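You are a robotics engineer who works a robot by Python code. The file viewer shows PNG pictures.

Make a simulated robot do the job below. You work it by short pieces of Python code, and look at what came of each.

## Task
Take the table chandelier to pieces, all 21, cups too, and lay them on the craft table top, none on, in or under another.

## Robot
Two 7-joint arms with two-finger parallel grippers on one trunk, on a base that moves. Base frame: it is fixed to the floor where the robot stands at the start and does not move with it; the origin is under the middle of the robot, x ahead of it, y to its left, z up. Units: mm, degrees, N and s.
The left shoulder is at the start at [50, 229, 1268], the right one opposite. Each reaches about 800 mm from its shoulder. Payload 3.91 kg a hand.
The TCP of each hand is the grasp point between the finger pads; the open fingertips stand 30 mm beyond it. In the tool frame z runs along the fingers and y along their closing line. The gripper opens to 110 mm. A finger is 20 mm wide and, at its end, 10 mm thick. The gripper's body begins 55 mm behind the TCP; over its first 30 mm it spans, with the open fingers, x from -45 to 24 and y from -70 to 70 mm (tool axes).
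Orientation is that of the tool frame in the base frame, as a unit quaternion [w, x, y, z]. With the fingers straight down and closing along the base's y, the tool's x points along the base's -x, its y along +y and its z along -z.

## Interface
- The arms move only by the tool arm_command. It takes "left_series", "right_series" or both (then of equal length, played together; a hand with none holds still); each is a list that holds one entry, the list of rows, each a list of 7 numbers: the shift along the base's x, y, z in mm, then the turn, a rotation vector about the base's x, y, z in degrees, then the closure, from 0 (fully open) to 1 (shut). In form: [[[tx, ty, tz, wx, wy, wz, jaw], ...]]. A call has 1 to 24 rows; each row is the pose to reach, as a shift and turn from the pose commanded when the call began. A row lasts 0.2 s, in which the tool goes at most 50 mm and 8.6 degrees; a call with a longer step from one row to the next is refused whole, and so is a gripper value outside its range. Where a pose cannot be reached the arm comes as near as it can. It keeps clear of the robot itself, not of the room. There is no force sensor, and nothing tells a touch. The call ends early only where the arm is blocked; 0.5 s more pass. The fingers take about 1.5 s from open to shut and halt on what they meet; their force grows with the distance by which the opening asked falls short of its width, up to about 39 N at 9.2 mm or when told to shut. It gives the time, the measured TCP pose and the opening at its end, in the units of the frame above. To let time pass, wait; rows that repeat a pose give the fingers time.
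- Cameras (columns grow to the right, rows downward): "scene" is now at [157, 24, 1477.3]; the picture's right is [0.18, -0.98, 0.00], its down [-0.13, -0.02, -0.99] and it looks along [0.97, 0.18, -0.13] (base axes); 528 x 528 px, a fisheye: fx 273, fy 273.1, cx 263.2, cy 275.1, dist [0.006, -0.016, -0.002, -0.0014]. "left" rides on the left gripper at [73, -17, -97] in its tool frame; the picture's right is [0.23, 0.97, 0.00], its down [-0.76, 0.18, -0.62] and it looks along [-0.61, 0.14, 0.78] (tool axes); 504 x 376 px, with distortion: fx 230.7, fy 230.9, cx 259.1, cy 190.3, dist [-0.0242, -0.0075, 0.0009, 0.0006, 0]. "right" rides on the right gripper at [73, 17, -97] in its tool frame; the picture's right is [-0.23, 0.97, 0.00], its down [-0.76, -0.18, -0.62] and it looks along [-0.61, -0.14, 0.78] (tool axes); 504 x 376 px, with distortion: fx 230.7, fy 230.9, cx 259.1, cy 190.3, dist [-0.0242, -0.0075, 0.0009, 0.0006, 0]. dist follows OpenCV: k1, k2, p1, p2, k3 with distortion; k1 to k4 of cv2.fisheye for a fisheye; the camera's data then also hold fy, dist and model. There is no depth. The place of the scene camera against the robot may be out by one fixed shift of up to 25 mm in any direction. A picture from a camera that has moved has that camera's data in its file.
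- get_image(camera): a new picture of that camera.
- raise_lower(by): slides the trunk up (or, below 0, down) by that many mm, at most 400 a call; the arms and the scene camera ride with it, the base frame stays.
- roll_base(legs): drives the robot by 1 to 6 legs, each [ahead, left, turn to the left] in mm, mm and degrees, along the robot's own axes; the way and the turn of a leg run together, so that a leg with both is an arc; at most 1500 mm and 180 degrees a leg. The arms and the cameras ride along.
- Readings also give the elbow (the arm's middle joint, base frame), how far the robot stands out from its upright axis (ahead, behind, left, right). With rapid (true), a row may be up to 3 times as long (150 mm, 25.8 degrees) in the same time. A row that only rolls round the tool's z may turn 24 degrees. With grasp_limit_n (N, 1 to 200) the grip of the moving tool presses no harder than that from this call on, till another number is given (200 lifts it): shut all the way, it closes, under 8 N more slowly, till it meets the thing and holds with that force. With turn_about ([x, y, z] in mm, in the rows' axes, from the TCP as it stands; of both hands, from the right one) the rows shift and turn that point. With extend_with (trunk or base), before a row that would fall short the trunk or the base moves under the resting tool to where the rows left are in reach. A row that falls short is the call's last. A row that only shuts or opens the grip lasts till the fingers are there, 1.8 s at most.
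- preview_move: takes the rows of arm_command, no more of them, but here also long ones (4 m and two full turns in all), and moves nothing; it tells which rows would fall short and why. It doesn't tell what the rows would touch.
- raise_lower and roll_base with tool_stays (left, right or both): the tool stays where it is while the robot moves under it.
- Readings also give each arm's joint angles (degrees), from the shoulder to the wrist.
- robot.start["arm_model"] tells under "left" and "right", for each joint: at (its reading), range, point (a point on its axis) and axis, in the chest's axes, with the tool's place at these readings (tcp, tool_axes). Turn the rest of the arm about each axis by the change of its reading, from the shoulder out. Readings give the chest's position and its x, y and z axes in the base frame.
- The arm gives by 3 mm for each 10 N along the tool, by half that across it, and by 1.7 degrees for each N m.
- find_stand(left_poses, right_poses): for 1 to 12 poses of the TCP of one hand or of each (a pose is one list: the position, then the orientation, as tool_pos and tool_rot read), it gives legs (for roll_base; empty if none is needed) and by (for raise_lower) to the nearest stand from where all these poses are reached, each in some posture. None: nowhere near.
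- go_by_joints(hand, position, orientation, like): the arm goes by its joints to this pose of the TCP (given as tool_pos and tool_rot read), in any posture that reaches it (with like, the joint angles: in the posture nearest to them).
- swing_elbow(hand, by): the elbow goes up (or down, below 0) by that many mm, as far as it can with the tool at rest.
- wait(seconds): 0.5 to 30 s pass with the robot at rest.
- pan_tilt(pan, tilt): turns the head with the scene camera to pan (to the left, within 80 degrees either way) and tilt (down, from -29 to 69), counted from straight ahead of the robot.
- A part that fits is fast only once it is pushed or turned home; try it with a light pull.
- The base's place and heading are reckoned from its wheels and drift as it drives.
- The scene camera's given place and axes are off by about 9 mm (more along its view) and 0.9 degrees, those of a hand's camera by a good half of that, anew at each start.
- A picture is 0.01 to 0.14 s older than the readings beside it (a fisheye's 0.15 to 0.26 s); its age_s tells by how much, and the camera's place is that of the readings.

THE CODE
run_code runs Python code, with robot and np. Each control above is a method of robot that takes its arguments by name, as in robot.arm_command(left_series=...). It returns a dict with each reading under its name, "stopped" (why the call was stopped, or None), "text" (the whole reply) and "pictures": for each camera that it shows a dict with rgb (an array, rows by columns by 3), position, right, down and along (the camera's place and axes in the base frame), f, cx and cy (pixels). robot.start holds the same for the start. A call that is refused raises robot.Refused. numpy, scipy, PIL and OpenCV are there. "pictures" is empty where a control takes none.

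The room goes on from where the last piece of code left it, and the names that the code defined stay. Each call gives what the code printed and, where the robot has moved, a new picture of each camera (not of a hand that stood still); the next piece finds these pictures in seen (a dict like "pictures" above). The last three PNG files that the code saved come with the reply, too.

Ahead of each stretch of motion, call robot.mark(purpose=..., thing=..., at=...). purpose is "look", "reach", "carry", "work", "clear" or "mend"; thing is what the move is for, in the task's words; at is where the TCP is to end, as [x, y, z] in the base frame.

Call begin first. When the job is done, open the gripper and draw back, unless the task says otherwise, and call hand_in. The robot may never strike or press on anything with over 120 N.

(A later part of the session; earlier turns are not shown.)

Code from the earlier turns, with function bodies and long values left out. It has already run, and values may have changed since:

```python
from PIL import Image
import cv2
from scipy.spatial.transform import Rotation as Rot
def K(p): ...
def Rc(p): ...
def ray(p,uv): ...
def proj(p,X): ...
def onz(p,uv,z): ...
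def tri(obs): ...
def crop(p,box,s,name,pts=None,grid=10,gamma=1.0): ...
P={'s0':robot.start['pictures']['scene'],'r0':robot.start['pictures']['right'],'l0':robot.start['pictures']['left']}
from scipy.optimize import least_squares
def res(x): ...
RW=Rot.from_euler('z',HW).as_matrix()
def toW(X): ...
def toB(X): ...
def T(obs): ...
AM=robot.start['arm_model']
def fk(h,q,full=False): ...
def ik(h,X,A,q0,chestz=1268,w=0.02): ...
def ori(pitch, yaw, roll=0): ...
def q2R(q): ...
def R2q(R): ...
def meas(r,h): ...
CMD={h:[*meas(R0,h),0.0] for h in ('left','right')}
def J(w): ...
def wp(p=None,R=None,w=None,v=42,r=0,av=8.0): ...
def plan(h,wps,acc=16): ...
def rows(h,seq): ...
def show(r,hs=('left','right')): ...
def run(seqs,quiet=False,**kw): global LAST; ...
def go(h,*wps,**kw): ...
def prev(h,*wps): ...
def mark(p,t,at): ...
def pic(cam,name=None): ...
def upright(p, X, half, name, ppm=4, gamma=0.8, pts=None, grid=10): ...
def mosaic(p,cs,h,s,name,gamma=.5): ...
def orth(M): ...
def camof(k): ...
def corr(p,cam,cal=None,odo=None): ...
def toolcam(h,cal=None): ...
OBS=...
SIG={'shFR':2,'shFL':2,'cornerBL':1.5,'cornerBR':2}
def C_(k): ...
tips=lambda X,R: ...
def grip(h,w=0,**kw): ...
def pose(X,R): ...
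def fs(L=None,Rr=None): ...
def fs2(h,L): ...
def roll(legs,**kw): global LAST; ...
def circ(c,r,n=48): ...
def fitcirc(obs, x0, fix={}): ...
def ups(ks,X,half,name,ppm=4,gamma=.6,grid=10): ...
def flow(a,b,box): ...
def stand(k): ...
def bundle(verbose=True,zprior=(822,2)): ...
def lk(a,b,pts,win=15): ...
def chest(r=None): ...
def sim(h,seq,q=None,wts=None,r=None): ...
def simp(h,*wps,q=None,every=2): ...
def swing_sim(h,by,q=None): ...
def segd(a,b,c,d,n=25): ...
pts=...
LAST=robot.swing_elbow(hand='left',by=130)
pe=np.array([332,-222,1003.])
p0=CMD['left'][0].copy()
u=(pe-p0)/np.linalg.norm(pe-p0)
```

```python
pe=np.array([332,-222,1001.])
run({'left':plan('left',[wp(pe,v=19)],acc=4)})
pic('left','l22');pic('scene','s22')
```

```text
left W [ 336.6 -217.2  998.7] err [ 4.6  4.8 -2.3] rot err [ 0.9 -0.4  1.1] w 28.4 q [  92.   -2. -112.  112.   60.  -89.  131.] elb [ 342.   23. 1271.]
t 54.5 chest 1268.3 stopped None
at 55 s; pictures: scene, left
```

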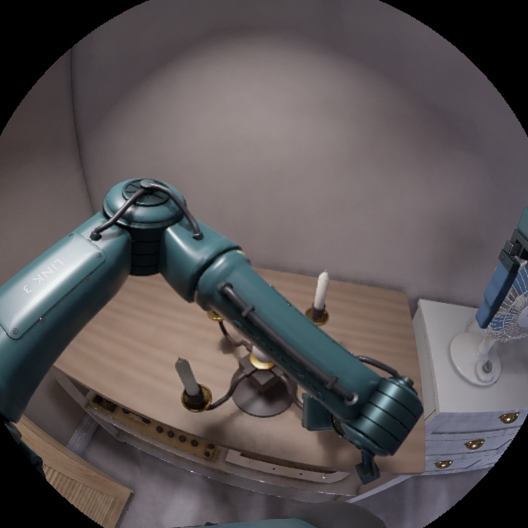

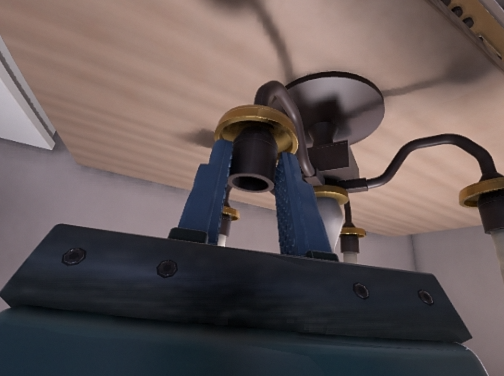

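```python
def wcam(h,k=None,pose=None):
    # hand picture k with the camera placed by the commanded pose and the calibrated mount
    p=dict(P[k]); X,R=pose if pose is not None else p['cmd']; t=toolcam(h)
    p['position']=toB(X+R@t['position']); A=Rc(t)@R.T@RW.T; p['right'],p['down'],p['along']=A; return p
def pic(cam,name=None):
    p=dict(robot.get_image(camera=cam)['pictures'][cam])
    if cam!='scene': p['tool']=meas(LAST,cam); p['cmd']=(CMD[cam][0].copy(),CMD[cam][1].copy())
    if name: P[name]=p
    return p
crop(C_('l22'),(200,50,504,260),4,'a.png',gamma=.6)
hub=toW(onz(C_('l22'),[(349,170),(347.5,141)],922))
cupFR=meas(LAST,'left')[0]+CMD['left'][1][:,2]*21.5; print(cupFR,hub)
az=49
ctr=cupFR[:2]+162*np.array([np.cos(np.radians(az)),np.sin(np.radians(az))]); print(ctr)
def armpos(a,r=162,z=0): return np.r_[ctr+r*np.array([np.cos(np.radians(a)),np.sin(np.radians(a))]),z]
pts=np.vstack([circ([*ctr,821],79),circ(armpos(az+90,162,961),27.5),circ(armpos(az,162,961),27.5),circ(armpos(az-90,162,961),27.5)])
crop(C_('l22'),(200,50,504,260),4,'a.png',gamma=.6,pts=proj(C_('l22'),toB(pts)))
FL=armpos(az+90); print(FL)
simp('left',wp(CMD['left'][0]+[-10,3,60]),wp([325,-150,1130],ori(20,5),r=40),wp([FL[0]-22,FL[1],1130],ori(15,0)),wp([FL[0],FL[1],1045]),every=3)
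simp('right',wp([347,-215,1060],ori(0,-100)),every=4);
```

```text
[ 347.2 -215.3  980.1] [[ 404.   -87.3  922. ]
 [ 361.9 -127.6  922. ]]
[453.5 -93. ]
[331.2  13.3   0. ]
[ 329. -221. 1017.] q [  94.   -2. -109.  114.   61.  -90.  130.] elb [ 344.   25. 1281.] wr [ 236. -238. 1181.] e 0.0
[ 324. -174. 1106.] q [102.  12. -97. 124.  77. -92. 119.] elb [ 336.  100. 1328.] wr [ 249. -183. 1280.] e 0.0
[ 317.  -62. 1130.] q [104.  39. -93. 138.  85. -89. 101.] elb [ 281.  235. 1327.] wr [ 260.  -65. 1311.] e 0.0
[ 320.   13. 1089.] q [ 98.  58. -98. 141.  77. -85.  84.] elb [ 213.  308. 1291.] wr [ 271.   13. 1273.] e 0.0
[ 331.   13. 1045.] q [  92.   57. -102.  139.   68.  -80.   84.] elb [ 219.  304. 1271.] wr [ 282.   13. 1229.] e 0.0
[ 327. -404. 1236.] q [-32. 126.  54. 122. 124. -87.  60.] elb [ 147. -644. 1430.] wr [ 328. -404. 1426.] e 0.0
[ 334. -344. 1180.] q [-36. 140.  50. 124. 123. -71.  98.] elb [ 191. -593. 1458.] wr [ 334. -344. 1370.] e 0.0
[ 340. -283. 1123.] q [-55. 147.  61. 122. 112. -69. 144.] elb [ 262. -558. 1414.] wr [ 341. -286. 1314.] e 2.5
[ 346. -222. 1067.] q [-66. 147.  65. 117. 101. -67. 172.] elb [ 285. -557. 1370.] wr [ 367. -283. 1279.] e 60.8
[ 347. -215. 1060.] q [-66. 147.  64. 116. 101. -65. 172.] elb [ 285. -558. 1370.] wr [ 371. -286. 1274.] e 70.5
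at 55 s; pictures: a.png
```

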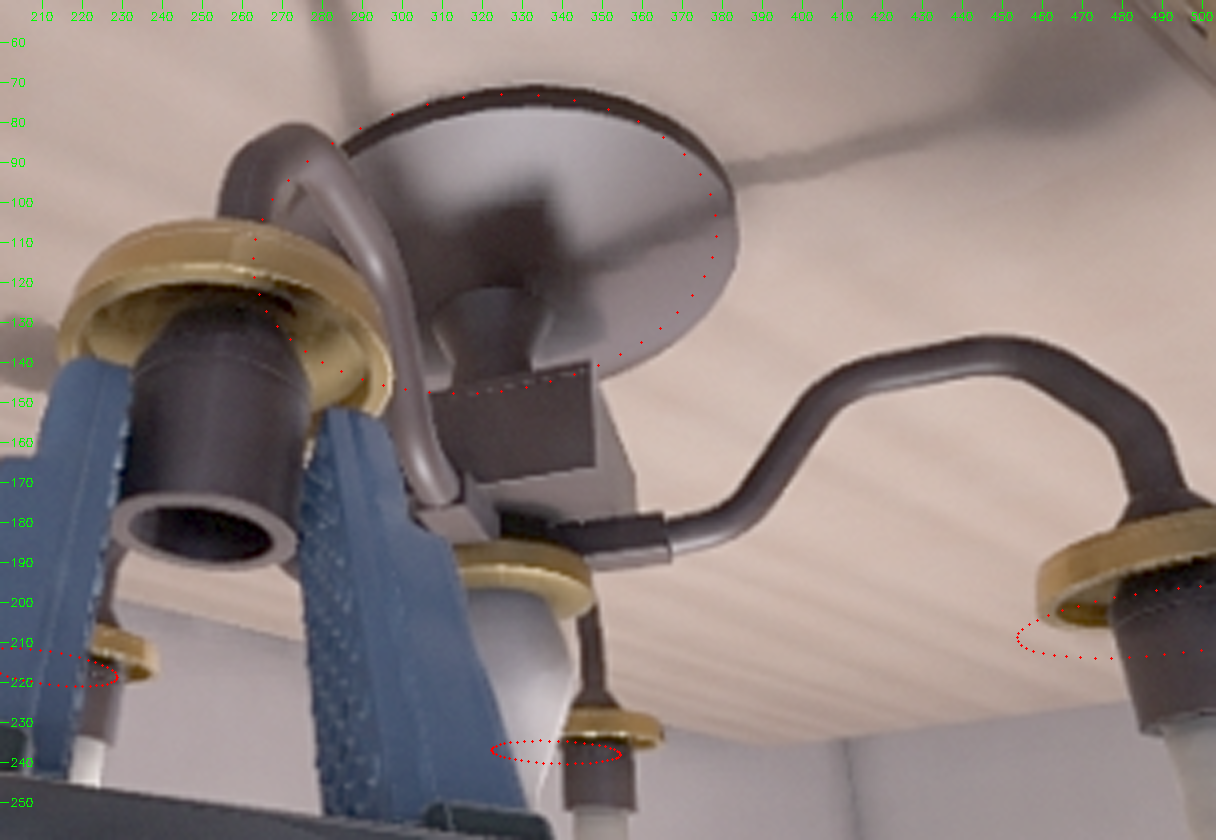

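```python
def ikW(h,X,R,q0,w=0.02):
    c,A=chest(); q,e=ik(h,A.T@(np.array(X,float)-c)+[0,0,1268],A.T@R,q0,w=w); return q,e
def fkW(h,q):
    c,A=chest(); x,a,pts,ax=fk(h,q,True); return A@x+c,A@a,pts@A.T+c
qa=np.array(LAST['right_joint angles'])
for X,yaw,q0 in [([345,-300,1160],-50,[90,50,-95,130,80,-88,140]),([345,-300,1160],-50,[110,45,-105,130,90,-80,140]),([347,-215,1060],-60,[90,40,-95,125,75,-88,160])]:
    q,e=ikW('right',X,ori(0,yaw),q0); print('goal',q.round(),round(e,2),fkW('right',q)[2][3].round())
    for s in np.linspace(0,1,6):
        x,a,pts=fkW('right',qa+(q-qa)*s); print('   ',x.round(),a[:,2].round(1),pts[3].round())
```

```text
goal [ 99.  41. -84. 121. 102. -97. 131.] 0.0 [ 279. -591. 1311.]
    [ 328. -411. 1244.] [-0. -0. -1.] [ 144. -648. 1427.]
    [ 320. -505. 1237.] [ 0.1  0.1 -1. ] [  62. -695. 1372.]
    [ 319. -516. 1194.] [ 0.1  0.3 -0.9] [  51. -714. 1282.]
    [ 338. -449. 1164.] [-0.   0.5 -0.9] [ 114. -700. 1219.]
    [ 347. -355. 1160.] [-0.1  0.4 -0.9] [ 211. -657. 1227.]
    [ 345. -300. 1160.] [ 0. -0. -1.] [ 279. -591. 1311.]
goal [112.  40. -98. 121. 108. -87. 128.] 0.0 [ 266. -590. 1359.]
    [ 328. -411. 1244.] [-0. -0. -1.] [ 144. -648. 1427.]
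    [ 321. -503. 1237.] [ 0.1  0.2 -1. ] [  57. -696. 1372.]
    [ 324. -504. 1197.] [ 0.1  0.4 -0.9] [  50. -714. 1282.]
    [ 344. -425. 1172.] [ 0.   0.5 -0.9] [ 122. -699. 1227.]
    [ 346. -332. 1168.] [-0.1  0.4 -0.9] [ 217. -655. 1255.]
    [ 345. -300. 1160.] [ 0. -0. -1.] [ 266. -590. 1359.]
goal [ 88.  25. -91. 114.  87. -89. 150.] 0.0 [ 325. -515. 1257.]
    [ 328. -411. 1244.] [-0. -0. -1.] [ 144. -648. 1427.]
    [ 330. -516. 1215.] [ 0.1  0.2 -1. ] [  64. -701. 1354.]
    [ 338. -515. 1144.] [ 0.1  0.4 -0.9] [  62. -712. 1247.]
    [ 362. -414. 1093.] [-0.1  0.5 -0.9] [ 139. -680. 1171.]
    [ 361. -284. 1078.] [-0.2  0.4 -0.9] [ 248. -609. 1175.]
    [ 347. -215. 1060.] [ 0. -0. -1.] [ 325. -515. 1257.]
at 55 s; pictures: none, as the robot has not moved
```

```python
mark('clear','near right cup',CMD['left'][0]+[-10,5,70])
go('left',wp(CMD['left'][0]+[4,4.5,-2],v=4))
grip('left',50)
mark('reach','near left candle',[305,12,1130])
go('left',wp(CMD['left'][0]+[-16,0,60],v=25,r=25),wp([312,-150,1135],ori(20,5),r=40),wp([305,12,1130],ori(8,0)))
def byj(h,X,R,like):
    global LAST
    r=robot.go_by_joints(hand=h,position=[float(v) for v in toB(X)],orientation=[float(v) for v in R2q(RW@R)],like=[float(v) for v in like]); LAST=r
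    CMD[h][0]=np.array(X,float);CMD[h][1]=R; show(r,[h])
    if r['stopped']: CMD[h][:2]=meas(r,h); raise RuntimeError('stopped')
mark('reach','near right cup',[345,-300,1160])
byj('right',[345,-300,1160],ori(0,-50),[105,41,-90,121,105,-92,130])
LAST=robot.pan_tilt(pan=8,tilt=50)
pic('left','l23');pic('right','r23');pic('scene','s23');
```

```text
left W [ 335.9 -218.6  998.3] err [-0.1 -1.1 -0.7] rot err [ 0.6 -0.   0.7] w 28.4 q [  92.   -2. -112.  112.   60.  -89.  130.] elb [ 342.   24. 1271.]
t 55.2 chest 1267.8 stopped None
left W [ 336.3 -218.8  999.3] err [ 0.3 -1.3  0.3] rot err [0.1 0.2 0.2] w 50.3 q [  92.   -2. -111.  112.   60.  -88.  130.] elb [ 342.   24. 1269.]
t 55.9 chest 1267.8 stopped None
left W [ 306.2   12.  1130.4] err [ 1.2 -0.   0.4] rot err [-0.   0.3  0.4] w 50.3 q [102.  58. -91. 138.  93. -90.  81.] elb [ 214.  301. 1308.]
t 58.4 chest 1269.4 stopped None
right W [ 346.4 -299.8 1159.6] err [ 1.4  0.2 -0.4] rot err [0.2 0.1 0.1] w 110.1 q [105.  41. -90. 120. 104. -92. 130.] elb [ 272. -592. 1334.]
t 63.4 chest 1271.0 stopped None
at 65 s; pictures: scene, right, left
```

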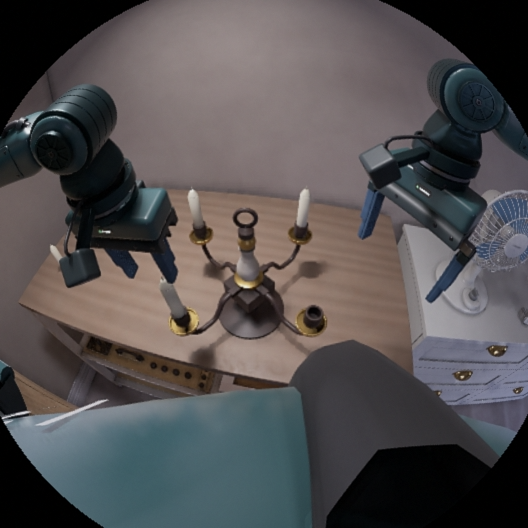

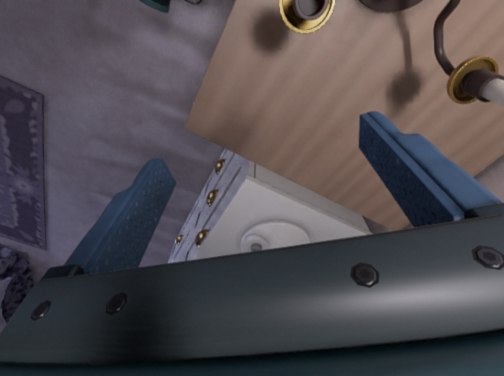

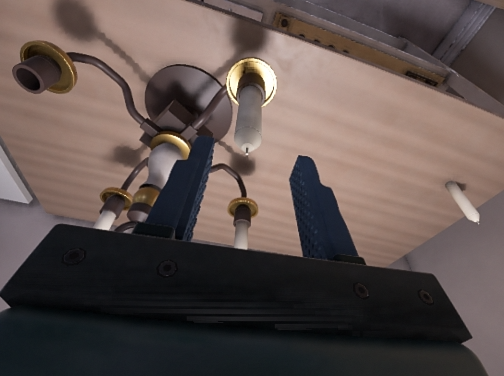

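```python
crop(C_('s23'),(150,180,340,345),6,'a.png',gamma=.7)
crop(C_('l23'),(0,20,290,250),4,'b.png',gamma=.7)
crop(C_('r23'),(260,0,504,130),5,'c.png',gamma=.7)
```

```text
at 65 s; pictures: a.png, b.png, c.png
```

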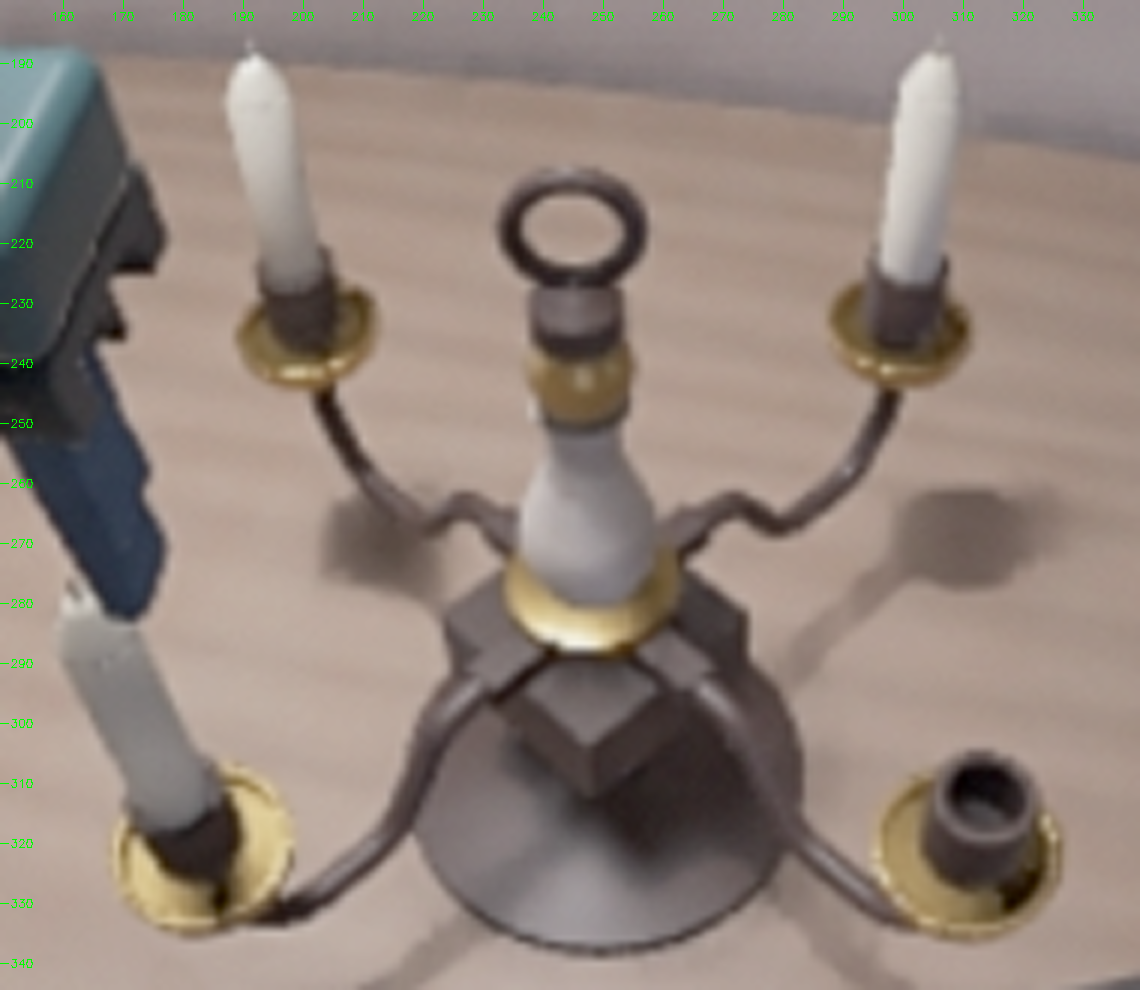

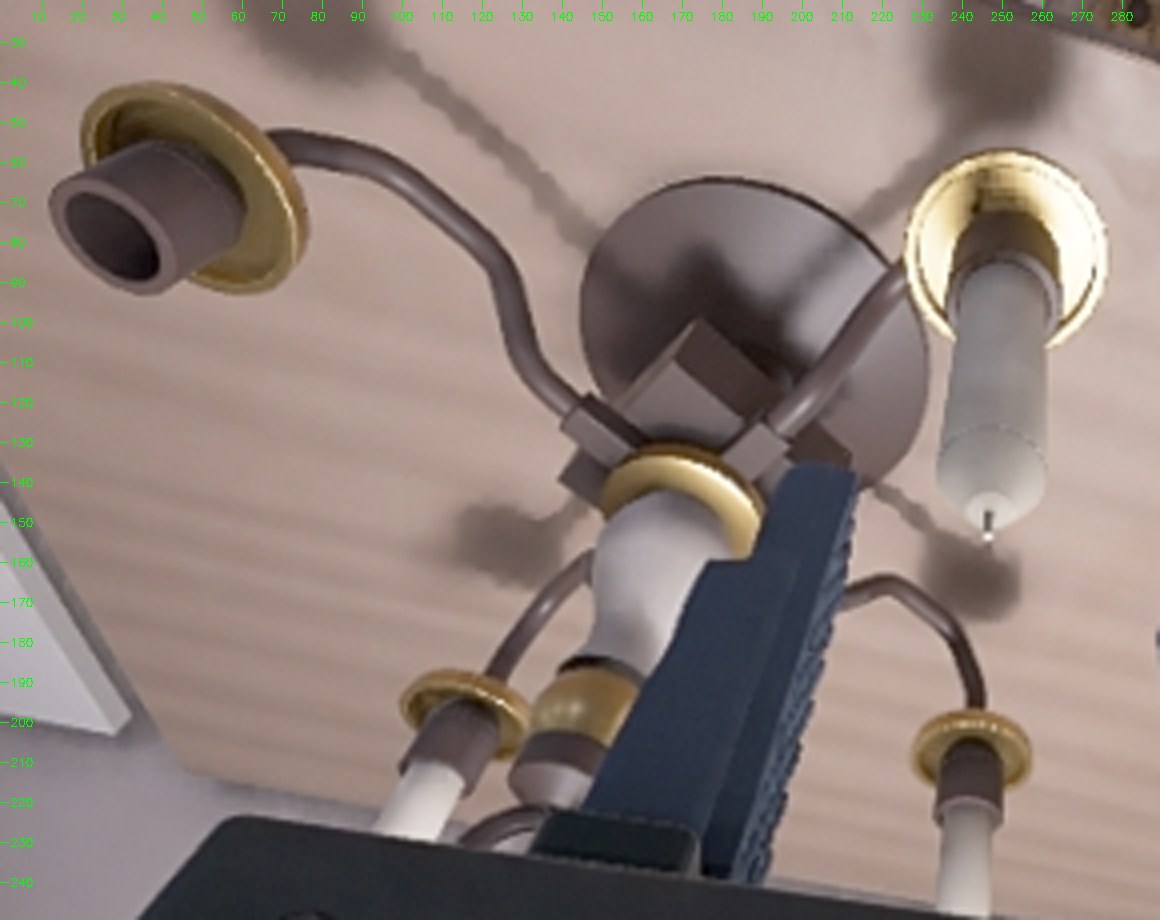

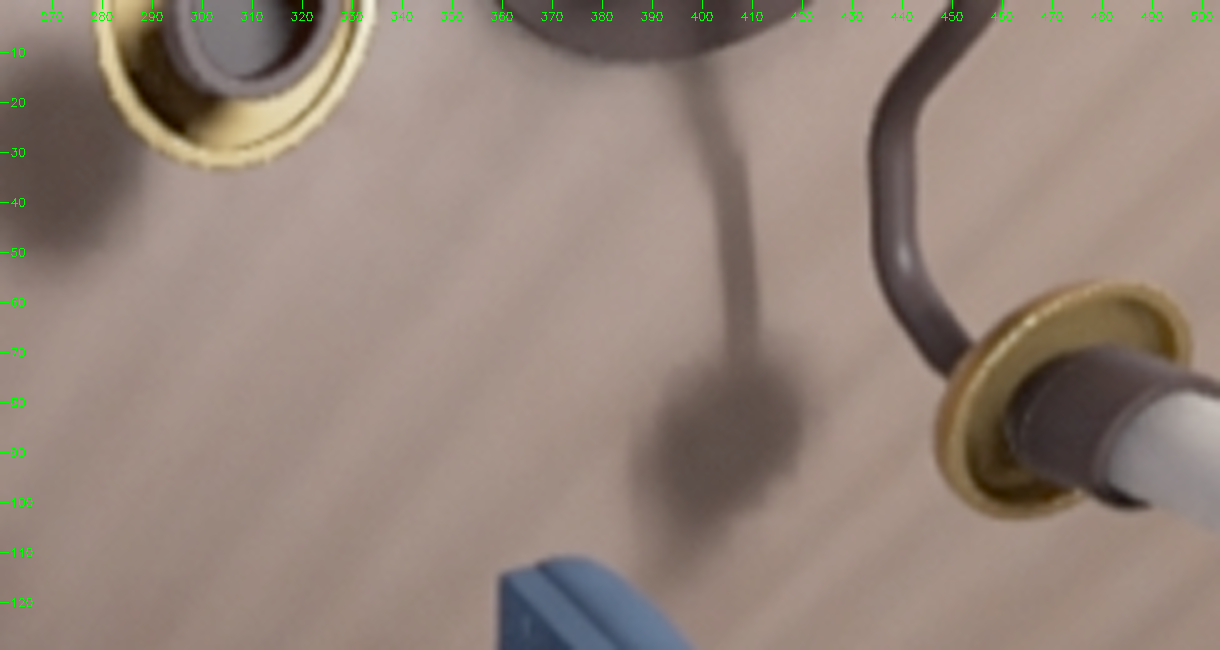

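```python
OBS['cupFR2']=[('s23',(313.3,312.3)),('l23',(27.5,78)),('r23',(310,3))]
OBS['FL2']=[('s23',(162.7,280)),('l23',(246.4,146.7))]
OBS['ball2']=[('s23',(246.3,241.5)),('l23',(146,197))]
OBS['hubN2']=[('s23',(248.5,302.7)),('l23',(168,109.5))]
OBS['panFR2']=[('s23',(310.7,321)),('l23',(47,67)),('r23',(306.5,5.5))]
OBS['panFL2']=[('s23',(183.3,320.8)),('l23',(251,82.5))]
OBS['panBL2']=[('s23',(200.7,234.5)),('l23',(242.5,208.5))]
OBS['panBR2']=[('s23',(299.5,234)),('r23',(472.5,79.5)),('l23',(116,199))]
for k in ('panFR2','panFL2','panBL2','panBR2','ball2'): SIG[k]=1.0
OBS['cornerFR'].append(('r23',(185.3,126)))
PT,ZT=bundle()
p=C_('s23'); print('ring',toW(onz(p,(245,217.5),1090.5)),'BL',toW(onz(p,(191.7,189.5),1075)),'BR',toW(onz(p,(305.5,189),1075)))
```

```text
{'left': array([ 2.26, -3.07,  1.8 , -0.82,  0.43,  0.34]), 'right': array([ 0.57,  0.62, 14.99, -0.42, -0.14,  0.04]), 'scene': array([  1.21,   5.95,  11.02,  -0.67,   0.04,  -0.22,  -2.71,  -4.97, -16.  ])} 
odo [-0.34 -4.53  0.3  -1.48  0.28 -0.04  0.66  0.2   0.02] grip [ 23.32  25.16  45.82 -63.68  29.27   9.42  55.38] table 820.3087213091098 1.8908210957570628 cost 29.38456377023502 267
ring [ 768.5  314.7 1090.6] [4.1 1.6 1.4]
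BL [ 884.1  430.8 1075.5] [7.1 1.7 2.3]
BR [ 885.   203.8 1075.8] [2.9 1.8 1.3]
FR [ 657.8  199.8 1075.1] [4.6 1.3 3.5]
ball [ 769.3  315.1 1039.9] [3.8 1.4 1.9]
cornerFR [ 270.7 -470.5  820.2] [1.5 1.8 1.9]
cornerFL [327.4 671.5 820.3] [3.5 3.  2. ]
cornerBL [943.1 646.1 820.3] [5.1 2.9 1.9]
cornerBR [ 884.9 -505.1  820.3] [7.3 8.4 2. ]
shFR [693.1 217.4 820.3] [5.2 3.  2. ]
shFL [688.2 475.8 820.3] [4.2 2.8 1.9]
FL [ 656.8  426.4 1072.6] [2.2 1.7 1.1]
hubNt [719.5 315.6 922.5] [2.9 1.  2.3]
hubNb [719.  314.8 890.6] [2.9 1.1 2.6]
hubRt [772.6 262.8 923.6] [3.4 1.1 2.5]
hubLt [773.2 369.7 921.5] [4.4 1.4 3.3]
c1tip [490.1 523.1 926.7] [2.6 2.1 2.1]
cupFR [660.4 201.2 987.3] [3.5 1.2 3.2]
cupFR2 [ 355.4 -217.9  981.9] [0.8 0.9 1.8]
FL2 [ 320.1    5.7 1071.4] [3.2 1.  4.1]
ball2 [ 445.8  -91.3 1036.8] [3.6 2.7 3.7]
hubN2 [400.1 -98.3 916.7] [2.5 2.  4.5]
panFR2 [ 357.2 -218.6  950.2] [1.  1.2 2.4]
panFL2 [322.4   4.2 951.7] [3.4 1.3 7.2]
panBL2 [540.8  35.4 954.7] [10.2  2.4  8.7]
panBR2 [ 571.1 -183.7  956.3] [2.8 1.7 3.1]
big []
ring [ 446.5  -91.1 1090.5] BL [ 542.3   36.2 1075. ] BR [ 572.2 -185.4 1075. ]
at 65 s; pictures: none, as the robot has not moved
```

```python
w_=wcam('left','l23'); X=toW(onz(w_,(246.4,146.7),1074)); print(X)
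Rg=ori(8,0); g=np.array([X[0]+.5,X[1],1044.])
mark('reach','near left candle',g)
go('left',wp(g+[-4,0,45],Rg,w=44,r=20),wp(g,w=42,v=22))
grip('left',0,grasp_limit_n=22)
pic('left','l24')
mark('work','near left candle',g+[0,0,40])
go('left',wp(g+[0,0,40],v=11))
pic('left','l25')
def ups(ks,X,half,name,ppm=4,gamma=.6,grid=10): Image.fromarray(np.hstack([upright(C_(k) if k[0]=='s' or 'cmd' not in P[k] else wcam(camof(k),k),X,half,None,ppm=ppm,gamma=gamma,grid=grid) for k in ks])).save(name)
ups(['l24','l25'],[g[0],g[1],1020],(40,100,90),'a.png')
```

```text
[ 320.6    7.8 1074. ]
left W [ 320.3    8.8 1044.3] err [-0.8  1.   0.3] rot err [0.2 0.3 0.4] w 42.4 q [ 90.  55. -99. 136.  76. -83.  82.] elb [ 228.  297. 1267.]
t 66.1 chest 1270.9 stopped None
left W [ 319.9    7.1 1043.7] err [-1.2 -0.7 -0.3] rot err [-0.   0.3  0.4] w 21.2 q [ 90.  56. -99. 136.  76. -82.  82.] elb [ 226.  301. 1271.]
t 67.6 chest 1270.9 stopped None
left W [ 321.     7.8 1084.6] err [-0.1 -0.   0.6] rot err [-0.   0.3  0.4] w 21.2 q [ 97.  56. -96. 136.  85. -86.  81.] elb [ 225.  302. 1289.]
t 68.8 chest 1267.1 stopped None
at 69 s; pictures: scene, left, a.png
```

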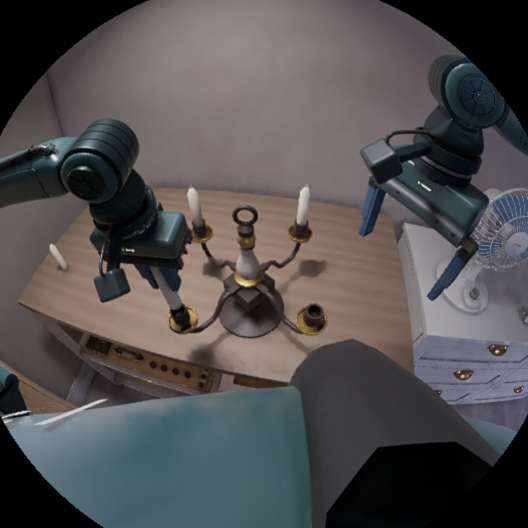

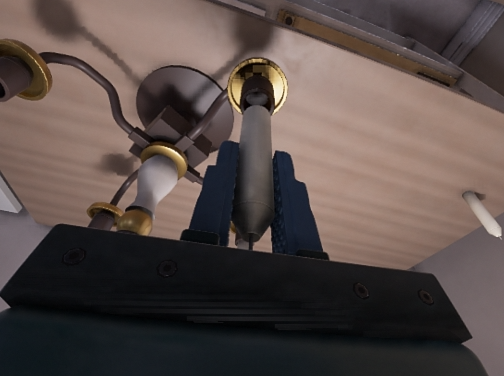

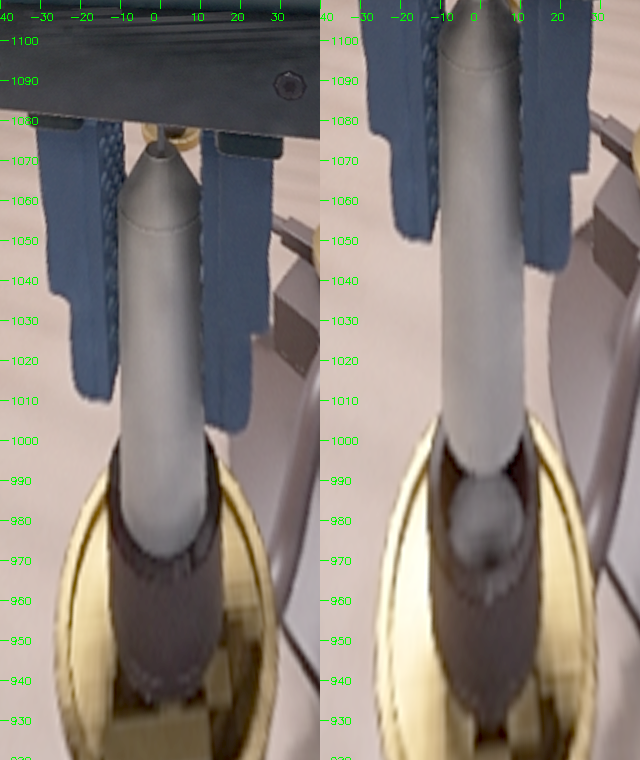

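```python
def ez(h): return (meas(LAST,h)[0]-CMD[h][0])[2]
t_=np.array([455,435,897.5]); Rp=ori(8,35)
mark('carry','near left candle',t_)
go('left',wp([325,30,1095],v=20,r=12),wp([400,300,1040],ori(8,22),r=90),wp(t_+[0,0,55],Rp,r=35),wp(t_+[0,0,10],v=20),wp(t_,v=5))
pic('left','l26'); ups(['l26'],t_,(50,110,40),'a.png',ppm=5)
```

```text
left W [453.8 433.9 900.6] err [-1.2 -1.1  3.1] rot err [0.1 0.1 0.5] w 21.2 q [  74.   64. -105.   50.  101.  -56.   20.] elb [ 182.  324. 1220.]
t 72.7 chest 1266.0 stopped None
at 73 s; pictures: scene, left, a.png
```

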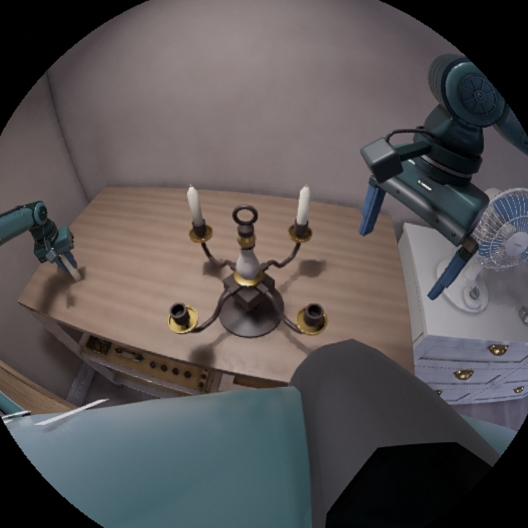

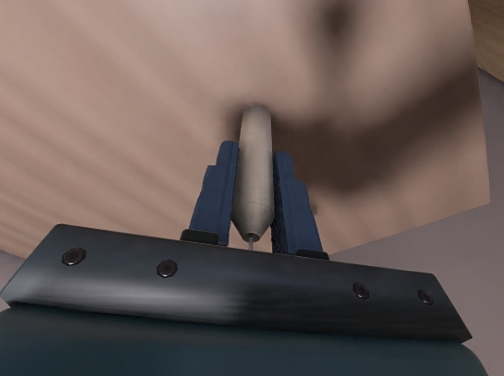

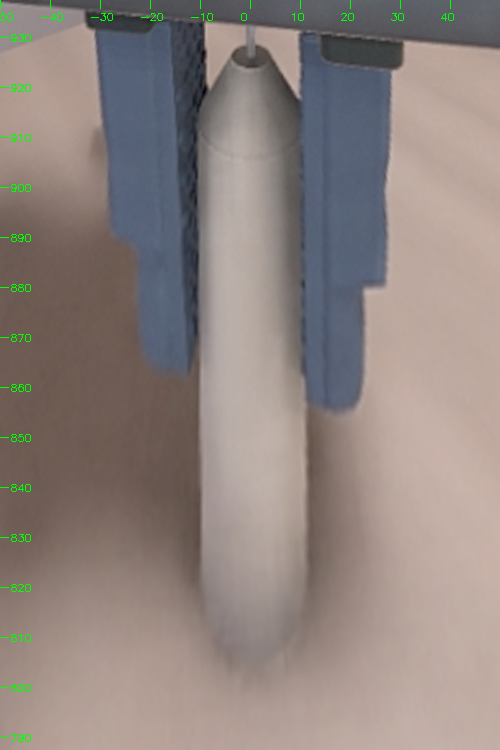

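```python
def release(h,w,thing,up=70):
    mark('clear',thing,CMD[h][0]+[0,0,up])
    p,R,j=CMD[h]; e=ez(h); dz=max(0,e-1.2) if e>2 else 0
    run({h:[[p+[0,0,dz],R,j]]*(dz>0)+[[p+[0,0,dz],R,J(w)]]},quiet=True)
release('left',44,'near left candle')
Rg=ori(30,0); g=np.array([542.5,36.5,1044.]); p0=CMD['left'][0]
mark('reach','far left candle',g-Rg[:,2]*60)
go('left',wp(p0+[0,0,85],v=28,r=20),wp([490,200,1110],ori(20,15),r=90),wp(g-Rg[:,2]*60+[0,0,12],Rg,w=48))
pic('left','l27');pic('scene','s27')
crop(C_('l27'),(180,0,340,180),5,'a.png',gamma=.7,pts=proj(wcam('left','l27'),toB([[542.5,36.5,1074]])))
crop(C_('s27'),(20,220,140,320),8,'b.png',gamma=.7)
```

```text
Traceback (most recent call last):
  File "code49", line 6, in <module>
    release('left',44,'near left candle')
    ~~~~~~~^^^^^^^^^^^^^^^^^^^^^^^^^^^^^^
  File "code49", line 5, in release
    run({h:[[p+[0,0,dz],R,j]]*(dz>0)+[[p+[0,0,dz],R,J(w)]]},quiet=True)
           ~~~~~~~~~~~~~~~~~~^^~~~~~
TypeError: can't multiply sequence by non-int of type 'numpy.bool'
at 73 s; pictures: none, as the robot has not moved
```

```python
def release(h,w,thing,up=70):
    mark('clear',thing,CMD[h][0]+[0,0,up])
    p,R,j=CMD[h]; e=ez(h); dz=float(max(0,e-1.2)) if e>2 else 0.
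    run({h:([[p+[0,0,dz],R,j]] if dz>0 else [])+[[p+[0,0,dz],R,J(w)]]},quiet=True)
release('left',44,'near left candle')
Rg=ori(30,0); g=np.array([542.5,36.5,1044.]); p0=CMD['left'][0]
mark('reach','far left candle',g-Rg[:,2]*60)
go('left',wp(p0+[0,0,85],v=28,r=20),wp([490,200,1110],ori(20,15),r=90),wp(g-Rg[:,2]*60+[0,0,12],Rg,w=48))
pic('left','l27');pic('scene','s27')
crop(C_('l27'),(180,0,340,180),5,'a.png',gamma=.7,pts=proj(wcam('left','l27'),toB([[542.5,36.5,1074]])))
crop(C_('s27'),(20,220,140,320),8,'b.png',gamma=.7)
```

```text
left W [ 513.2   34.9 1109.3] err [ 0.7 -1.6  1.3] rot err [ 0.  -0.1  0.3] w 47.8 q [ 97.  50. -98. 110.  66. -72.  64.] elb [ 247.  277. 1288.]
t 77.1 chest 1268.0 stopped None
at 77 s; pictures: scene, left, a.png, b.png
```

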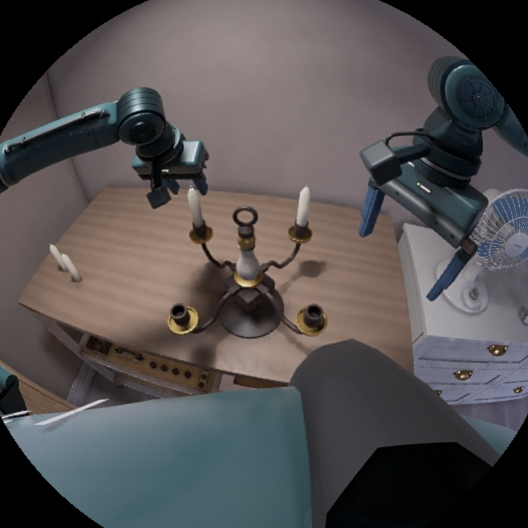

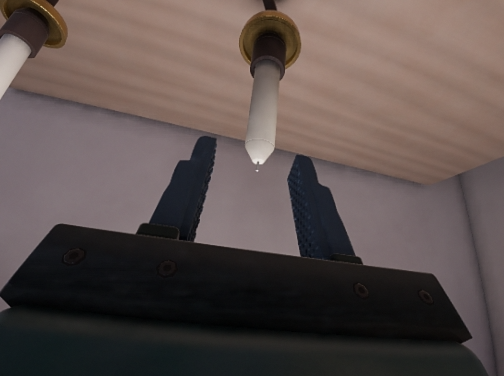

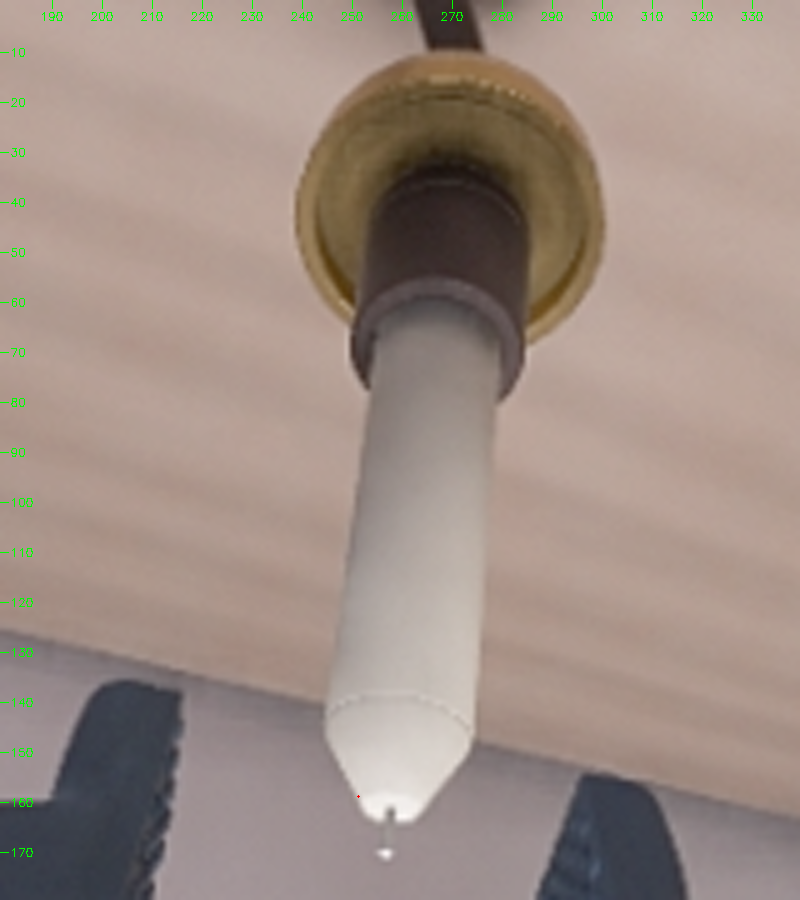

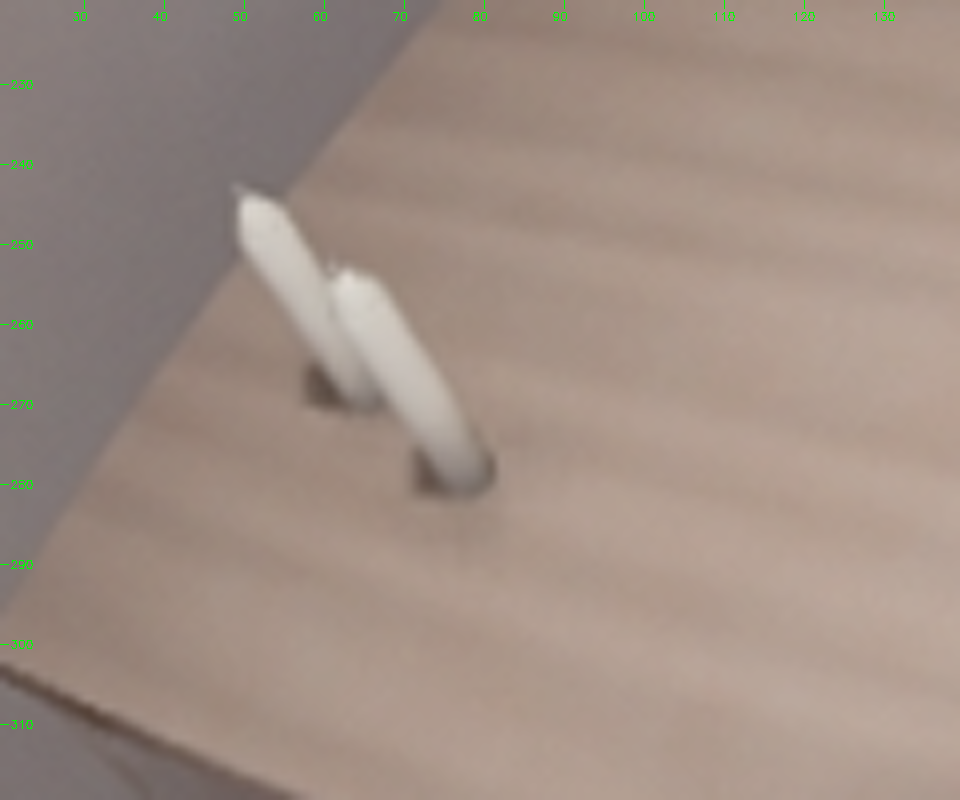

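```python
def axisfit(p,obs,x0,sz=2.):
    f=lambda x: np.r_[np.concatenate([proj(p,toB([x[0],x[1],z+x[2]]))-uv for z,uv in obs]),x[2]/sz*.7]
    s=least_squares(f,[x0[0],x0[1],0]); return s.x,s.fun
X,e=axisfit(wcam('left','l27'),[(1074.5,(257.6,161.2)),(987.5,(267.2,69.5)),(960,(269.6,44.5))],[542,36]); print(X,e)
g=np.array([X[0],X[1]-.5,1044.]); BL=g.copy()
mark('reach','far left candle',g)
go('left',wp(g-Rg[:,2]*35,Rg,w=44,r=15,v=25),wp(g,w=42,v=20))
grip('left',0,grasp_limit_n=22)
pic('left','l28')
mark('work','far left candle',g+[0,0,40])
go('left',wp(g+[0,0,40],v=11))
pic('left','l29')
ups(['l28','l29'],[g[0],g[1],1020],(40,100,110),'a.png')
```

```text
[539.6  39.8   1.9] [-1.4 -0.3  0.6 -1.   1.1  1.3  0.7]
left W [ 538.9   38.4 1044.5] err [-0.7 -0.9  0.5] rot err [-0.   0.1  0.4] w 42.0 q [  89.   47. -101.  102.   60.  -64.   64.] elb [ 259.  266. 1267.]
t 78.5 chest 1274.5 stopped None
left W [ 539.    38.4 1044.5] err [-0.6 -0.9  0.5] rot err [-0.   0.1  0.4] w 21.0 q [  89.   47. -101.  102.   60.  -64.   64.] elb [ 259.  266. 1267.]
t 80.0 chest 1274.5 stopped None
left W [ 538.3   35.3 1084.4] err [-1.3 -4.   0.4] rot err [-0.   0.1  0.4] w 20.9 q [ 93.  48. -98. 103.  64. -68.  62.] elb [ 256.  270. 1281.]
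t 81.2 chest 1274.5 stopped None
at 81 s; pictures: scene, left, a.png
```

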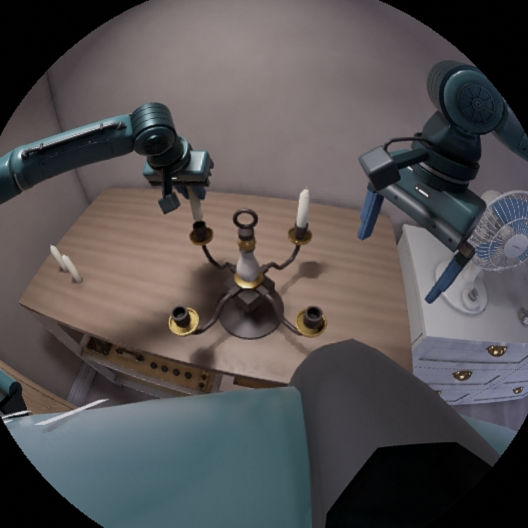

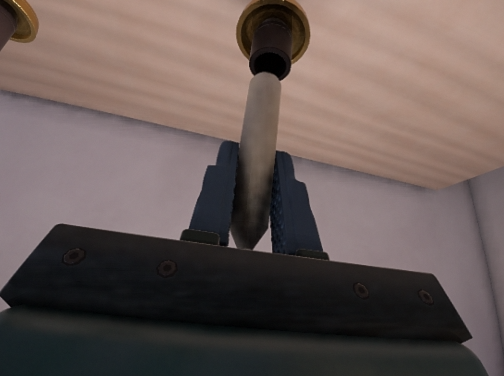

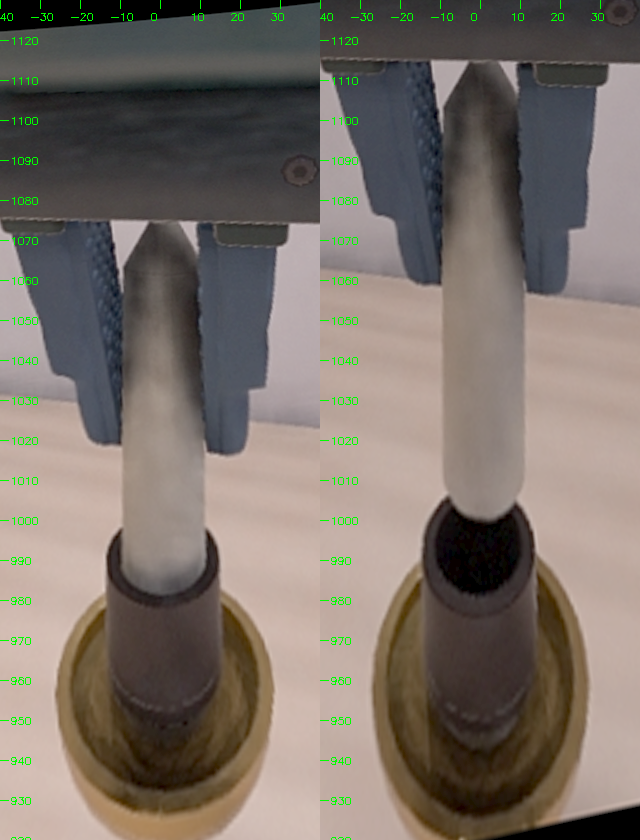

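```python
t_=np.array([560,385,895.]); Rp=ori(30,28)
mark('carry','far left candle',t_)
sl=plan('left',[wp([541,55,1095],v=20,r=12),wp([552,270,1040],ori(30,18),r=90),wp(t_+[0,0,55],Rp,r=35),wp(t_+[0,0,10],v=20),wp(t_,v=5)])
sr=plan('right',[wp([353,-217,1060],ori(0,-68),w=50,v=20)])
print(sim('right',sr)[-1][0])
run({'left':sl,'right':sr})
pic('left','l30');pic('right','r30')
crop(C_('r30'),(200,40,320,160),8,'a.png',gamma=.7)
```

```text
[ 94.6  24.1 -99.5 112.7  91.  -81.4 156.2]
left W [559.  383.6 899.1] err [-1.  -1.4  4.1] rot err [ 0.1 -0.   0.3] w 20.9 q [  71.   56. -102.   52.   78.  -35.   38.] elb [ 215.  298. 1205.]
right W [ 353.4 -215.6 1060.7] err [0.4 1.4 0.7] rot err [0.3 0.1 0.2] w 49.5 q [ 94.  24. -98. 112.  91. -82. 156.] elb [ 325. -513. 1291.]
t 85.4 chest 1272.2 stopped None
at 85 s; pictures: scene, right, left, a.png
```

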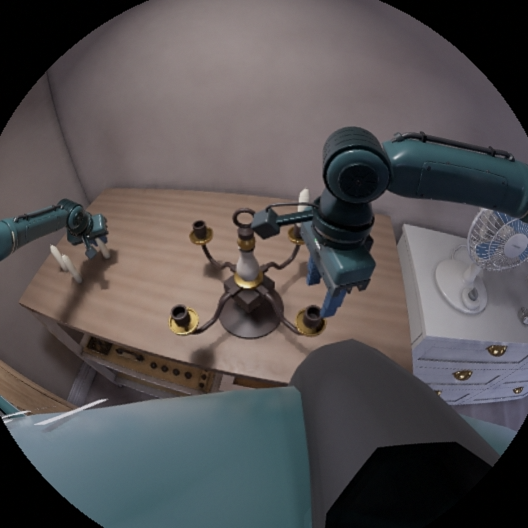

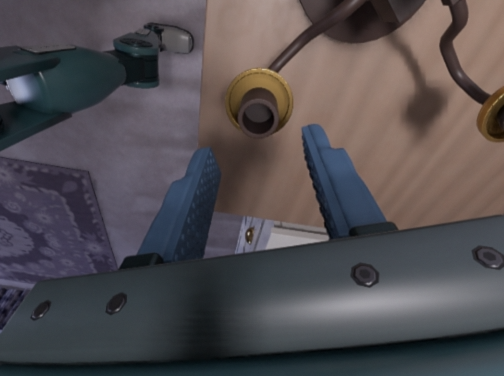

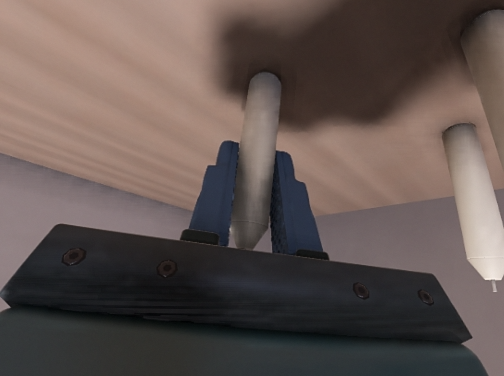

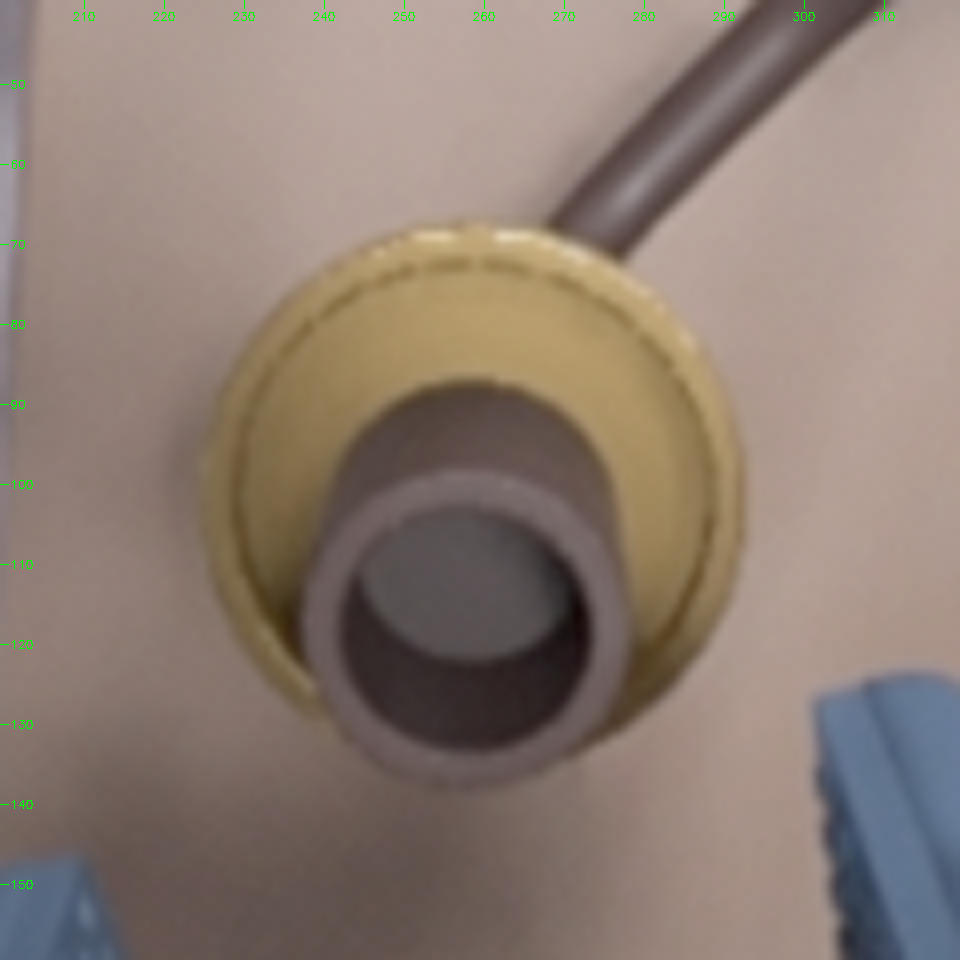

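```python
from scipy.ndimage import map_coordinates, gaussian_filter
def edgefit(p,circles,x0,free=(0,1),search=(5,2.5,1.5),name=None,box=None,s=7):
    # circles: (r, dz, arc or None); x0=(x,y,z,dr). Fits level circles to image edges.
    lab=cv2.cvtColor(p['rgb'],cv2.COLOR_RGB2LAB).astype(float); lab=gaussian_filter(lab,(.6,.6,0))
    blue=cv2.dilate(((p['rgb'][...,2].astype(int)-p['rgb'][...,0])>12).astype(np.uint8),np.ones((5,5)))
    x=np.array(x0,float); C=toW(p['position'])
    def model(x):
        U=[];Nn=[]
        a0=np.arctan2(C[1]-x0[1],C[0]-x0[0])
        for r,dz,arc in circles:
            a=a0+np.radians(np.linspace(*(arc or (-180,175)),48)); d=np.c_[np.cos(a),np.sin(a),0*a]; tt=np.c_[-np.sin(a),np.cos(a),0*a]
            X=x[:3]+[0,0,dz]+d*(r+x[3]); u=proj(p,toB(X)); t=proj(p,toB(X+tt*.5))-u; t/=np.linalg.norm(t,axis=1)[:,None]
            U.append(u);Nn.append(np.c_[t[:,1],-t[:,0]])
        return np.vstack(U),np.vstack(Nn)
    for sr in search:
        U,Nn=model(x); ts=np.arange(-sr-.5,sr+.6,.25); S=U[:,None]+ts[None,:,None]*Nn[:,None]
        V=np.stack([map_coordinates(lab[...,c],[S[...,1],S[...,0]],order=1,mode='nearest') for c in range(3)],-1)
        G=np.linalg.norm((V[:,4:]-V[:,:-4])*[1,1.5,1.5],axis=2); tm=ts[2:-2]; G=G*np.exp(-.5*(tm/(1.3*sr))**2)
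        k=G.argmax(1); E=U+tm[k][:,None]*Nn; wt=np.minimum(G.max(1)/8,1)*(map_coordinates(blue,[U[:,1],U[:,0]],order=0,mode='constant',cval=1)==0)
        def f(y):
            xx=x.copy(); xx[list(free)]=y; return ((model(xx)[0]-E)*Nn).sum(1)*wt
        r_=least_squares(f,x[list(free)],loss='cauchy',f_scale=.5); x[list(free)]=r_.x
    if name:
        U,_=model(x); m=U.mean(0).astype(int); h=int(np.abs(U-m).max()+12)
        crop(p,box or (max(m[0]-h,0),max(m[1]-h,0),min(m[0]+h,504),min(m[1]+h,376)),s,name,pts=U,gamma=.65)
    return x,float(np.median(np.abs(r_.fun[wt>0])))
w_=wcam('right','r30'); c0=toW(onz(w_,(257.8,117.8),988)); print(c0)
with np.printoptions(precision=2):
    print(edgefit(w_,[(11,0,None)],[*c0,0],free=(0,1,3),search=(2,1.5)))
    print(edgefit(w_,[(14.4,0,None)],[*c0,0],free=(0,1,3),search=(2,1.5)))
    print(edgefit(w_,[(27.5,0,(-130,130))],[*c0[:2],961,0],free=(0,1,3),search=(3,1.5)))
    w2=wcam('left','l16',pose=P['l16']['tool']); c1=toW(onz(w2,(256.8,151.8),988));print(c1)
    print(edgefit(w2,[(11,0,None)],[*c1,0],free=(0,1,3),search=(2,1.5)))
release('left',44,'far left candle')
p0=CMD['left'][0]
go('left',wp(p0+[-5,-3,85],v=28,r=20),wp([500,290,1060],ori(10,10),w=50))
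```

```text
[ 352.  -214.1  988. ]
(array([ 351.98, -214.72,  988.  ,    0.29]), 0.15646205219198736)
(array([ 352.2 , -215.27,  988.  ,    0.18]), 0.17125406936158122)
(array([ 352.44, -214.25,  961.  ,   -0.29]), 0.13783156316657028)
[660.31 201.66 988.  ]
(array([662.08, 202.1 , 988.  ,   0.13]), 0.10006857019752677)
left W [ 498.2  288.  1059. ] err [-1.8 -2.  -1. ] rot err [0.1 0.3 0.4] w 50.0 q [ 90.  68. -96.  81.  87. -76.  24.] elb [ 171.  333. 1273.]
t 88.6 chest 1276.8 stopped None
at 89 s; pictures: scene, left
```

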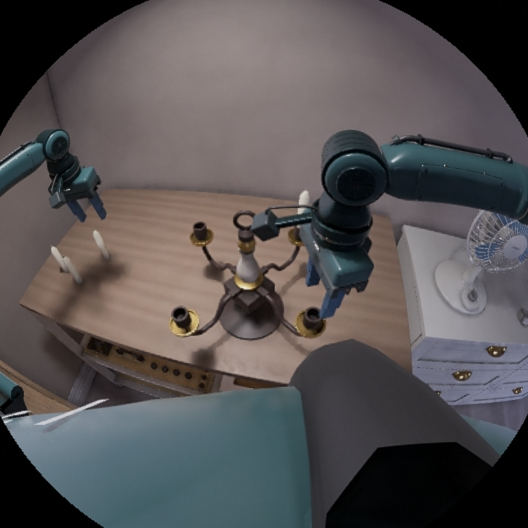

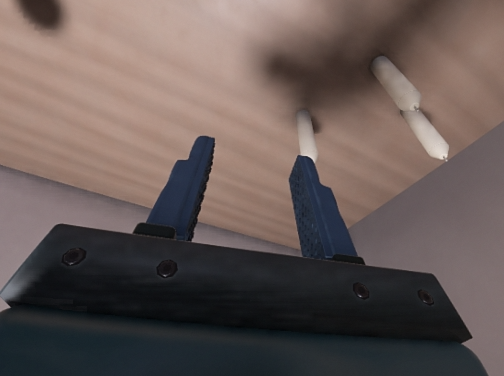

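```python
CUP=[(11.2,0,None),(14.55,0,None),(27.3,-27,(-60,60))]
g=np.array([352.1,-214.8,997.])
mark('reach','near right cup',g)
go('right',wp(g,w=44,v=20))
pic('right','r31')
with np.printoptions(precision=2):
    print(edgefit(wcam('right','r31'),CUP[:2],[*g[:2],988,0],free=(0,1),name='a.png'))
    print(edgefit(wcam('right','r31'),CUP[:2],[*g[:2],988,0],free=(0,1,2)))
```

```text
right W [ 352.4 -214.6  996.4] err [ 0.3  0.2 -0.6] rot err [0.1 0.3 0.2] w 44.1 q [  89.   22. -105.  110.   84.  -76.  156.] elb [ 328. -506. 1261.]
t 90.6 chest 1271.3 stopped None
(array([ 353.22, -214.41,  988.  ,    0.  ]), 0.19086542491470038)
(array([ 353.11, -213.85,  988.91,    0.  ]), 0.11237282609184704)
at 91 s; pictures: scene, right, a.png
```

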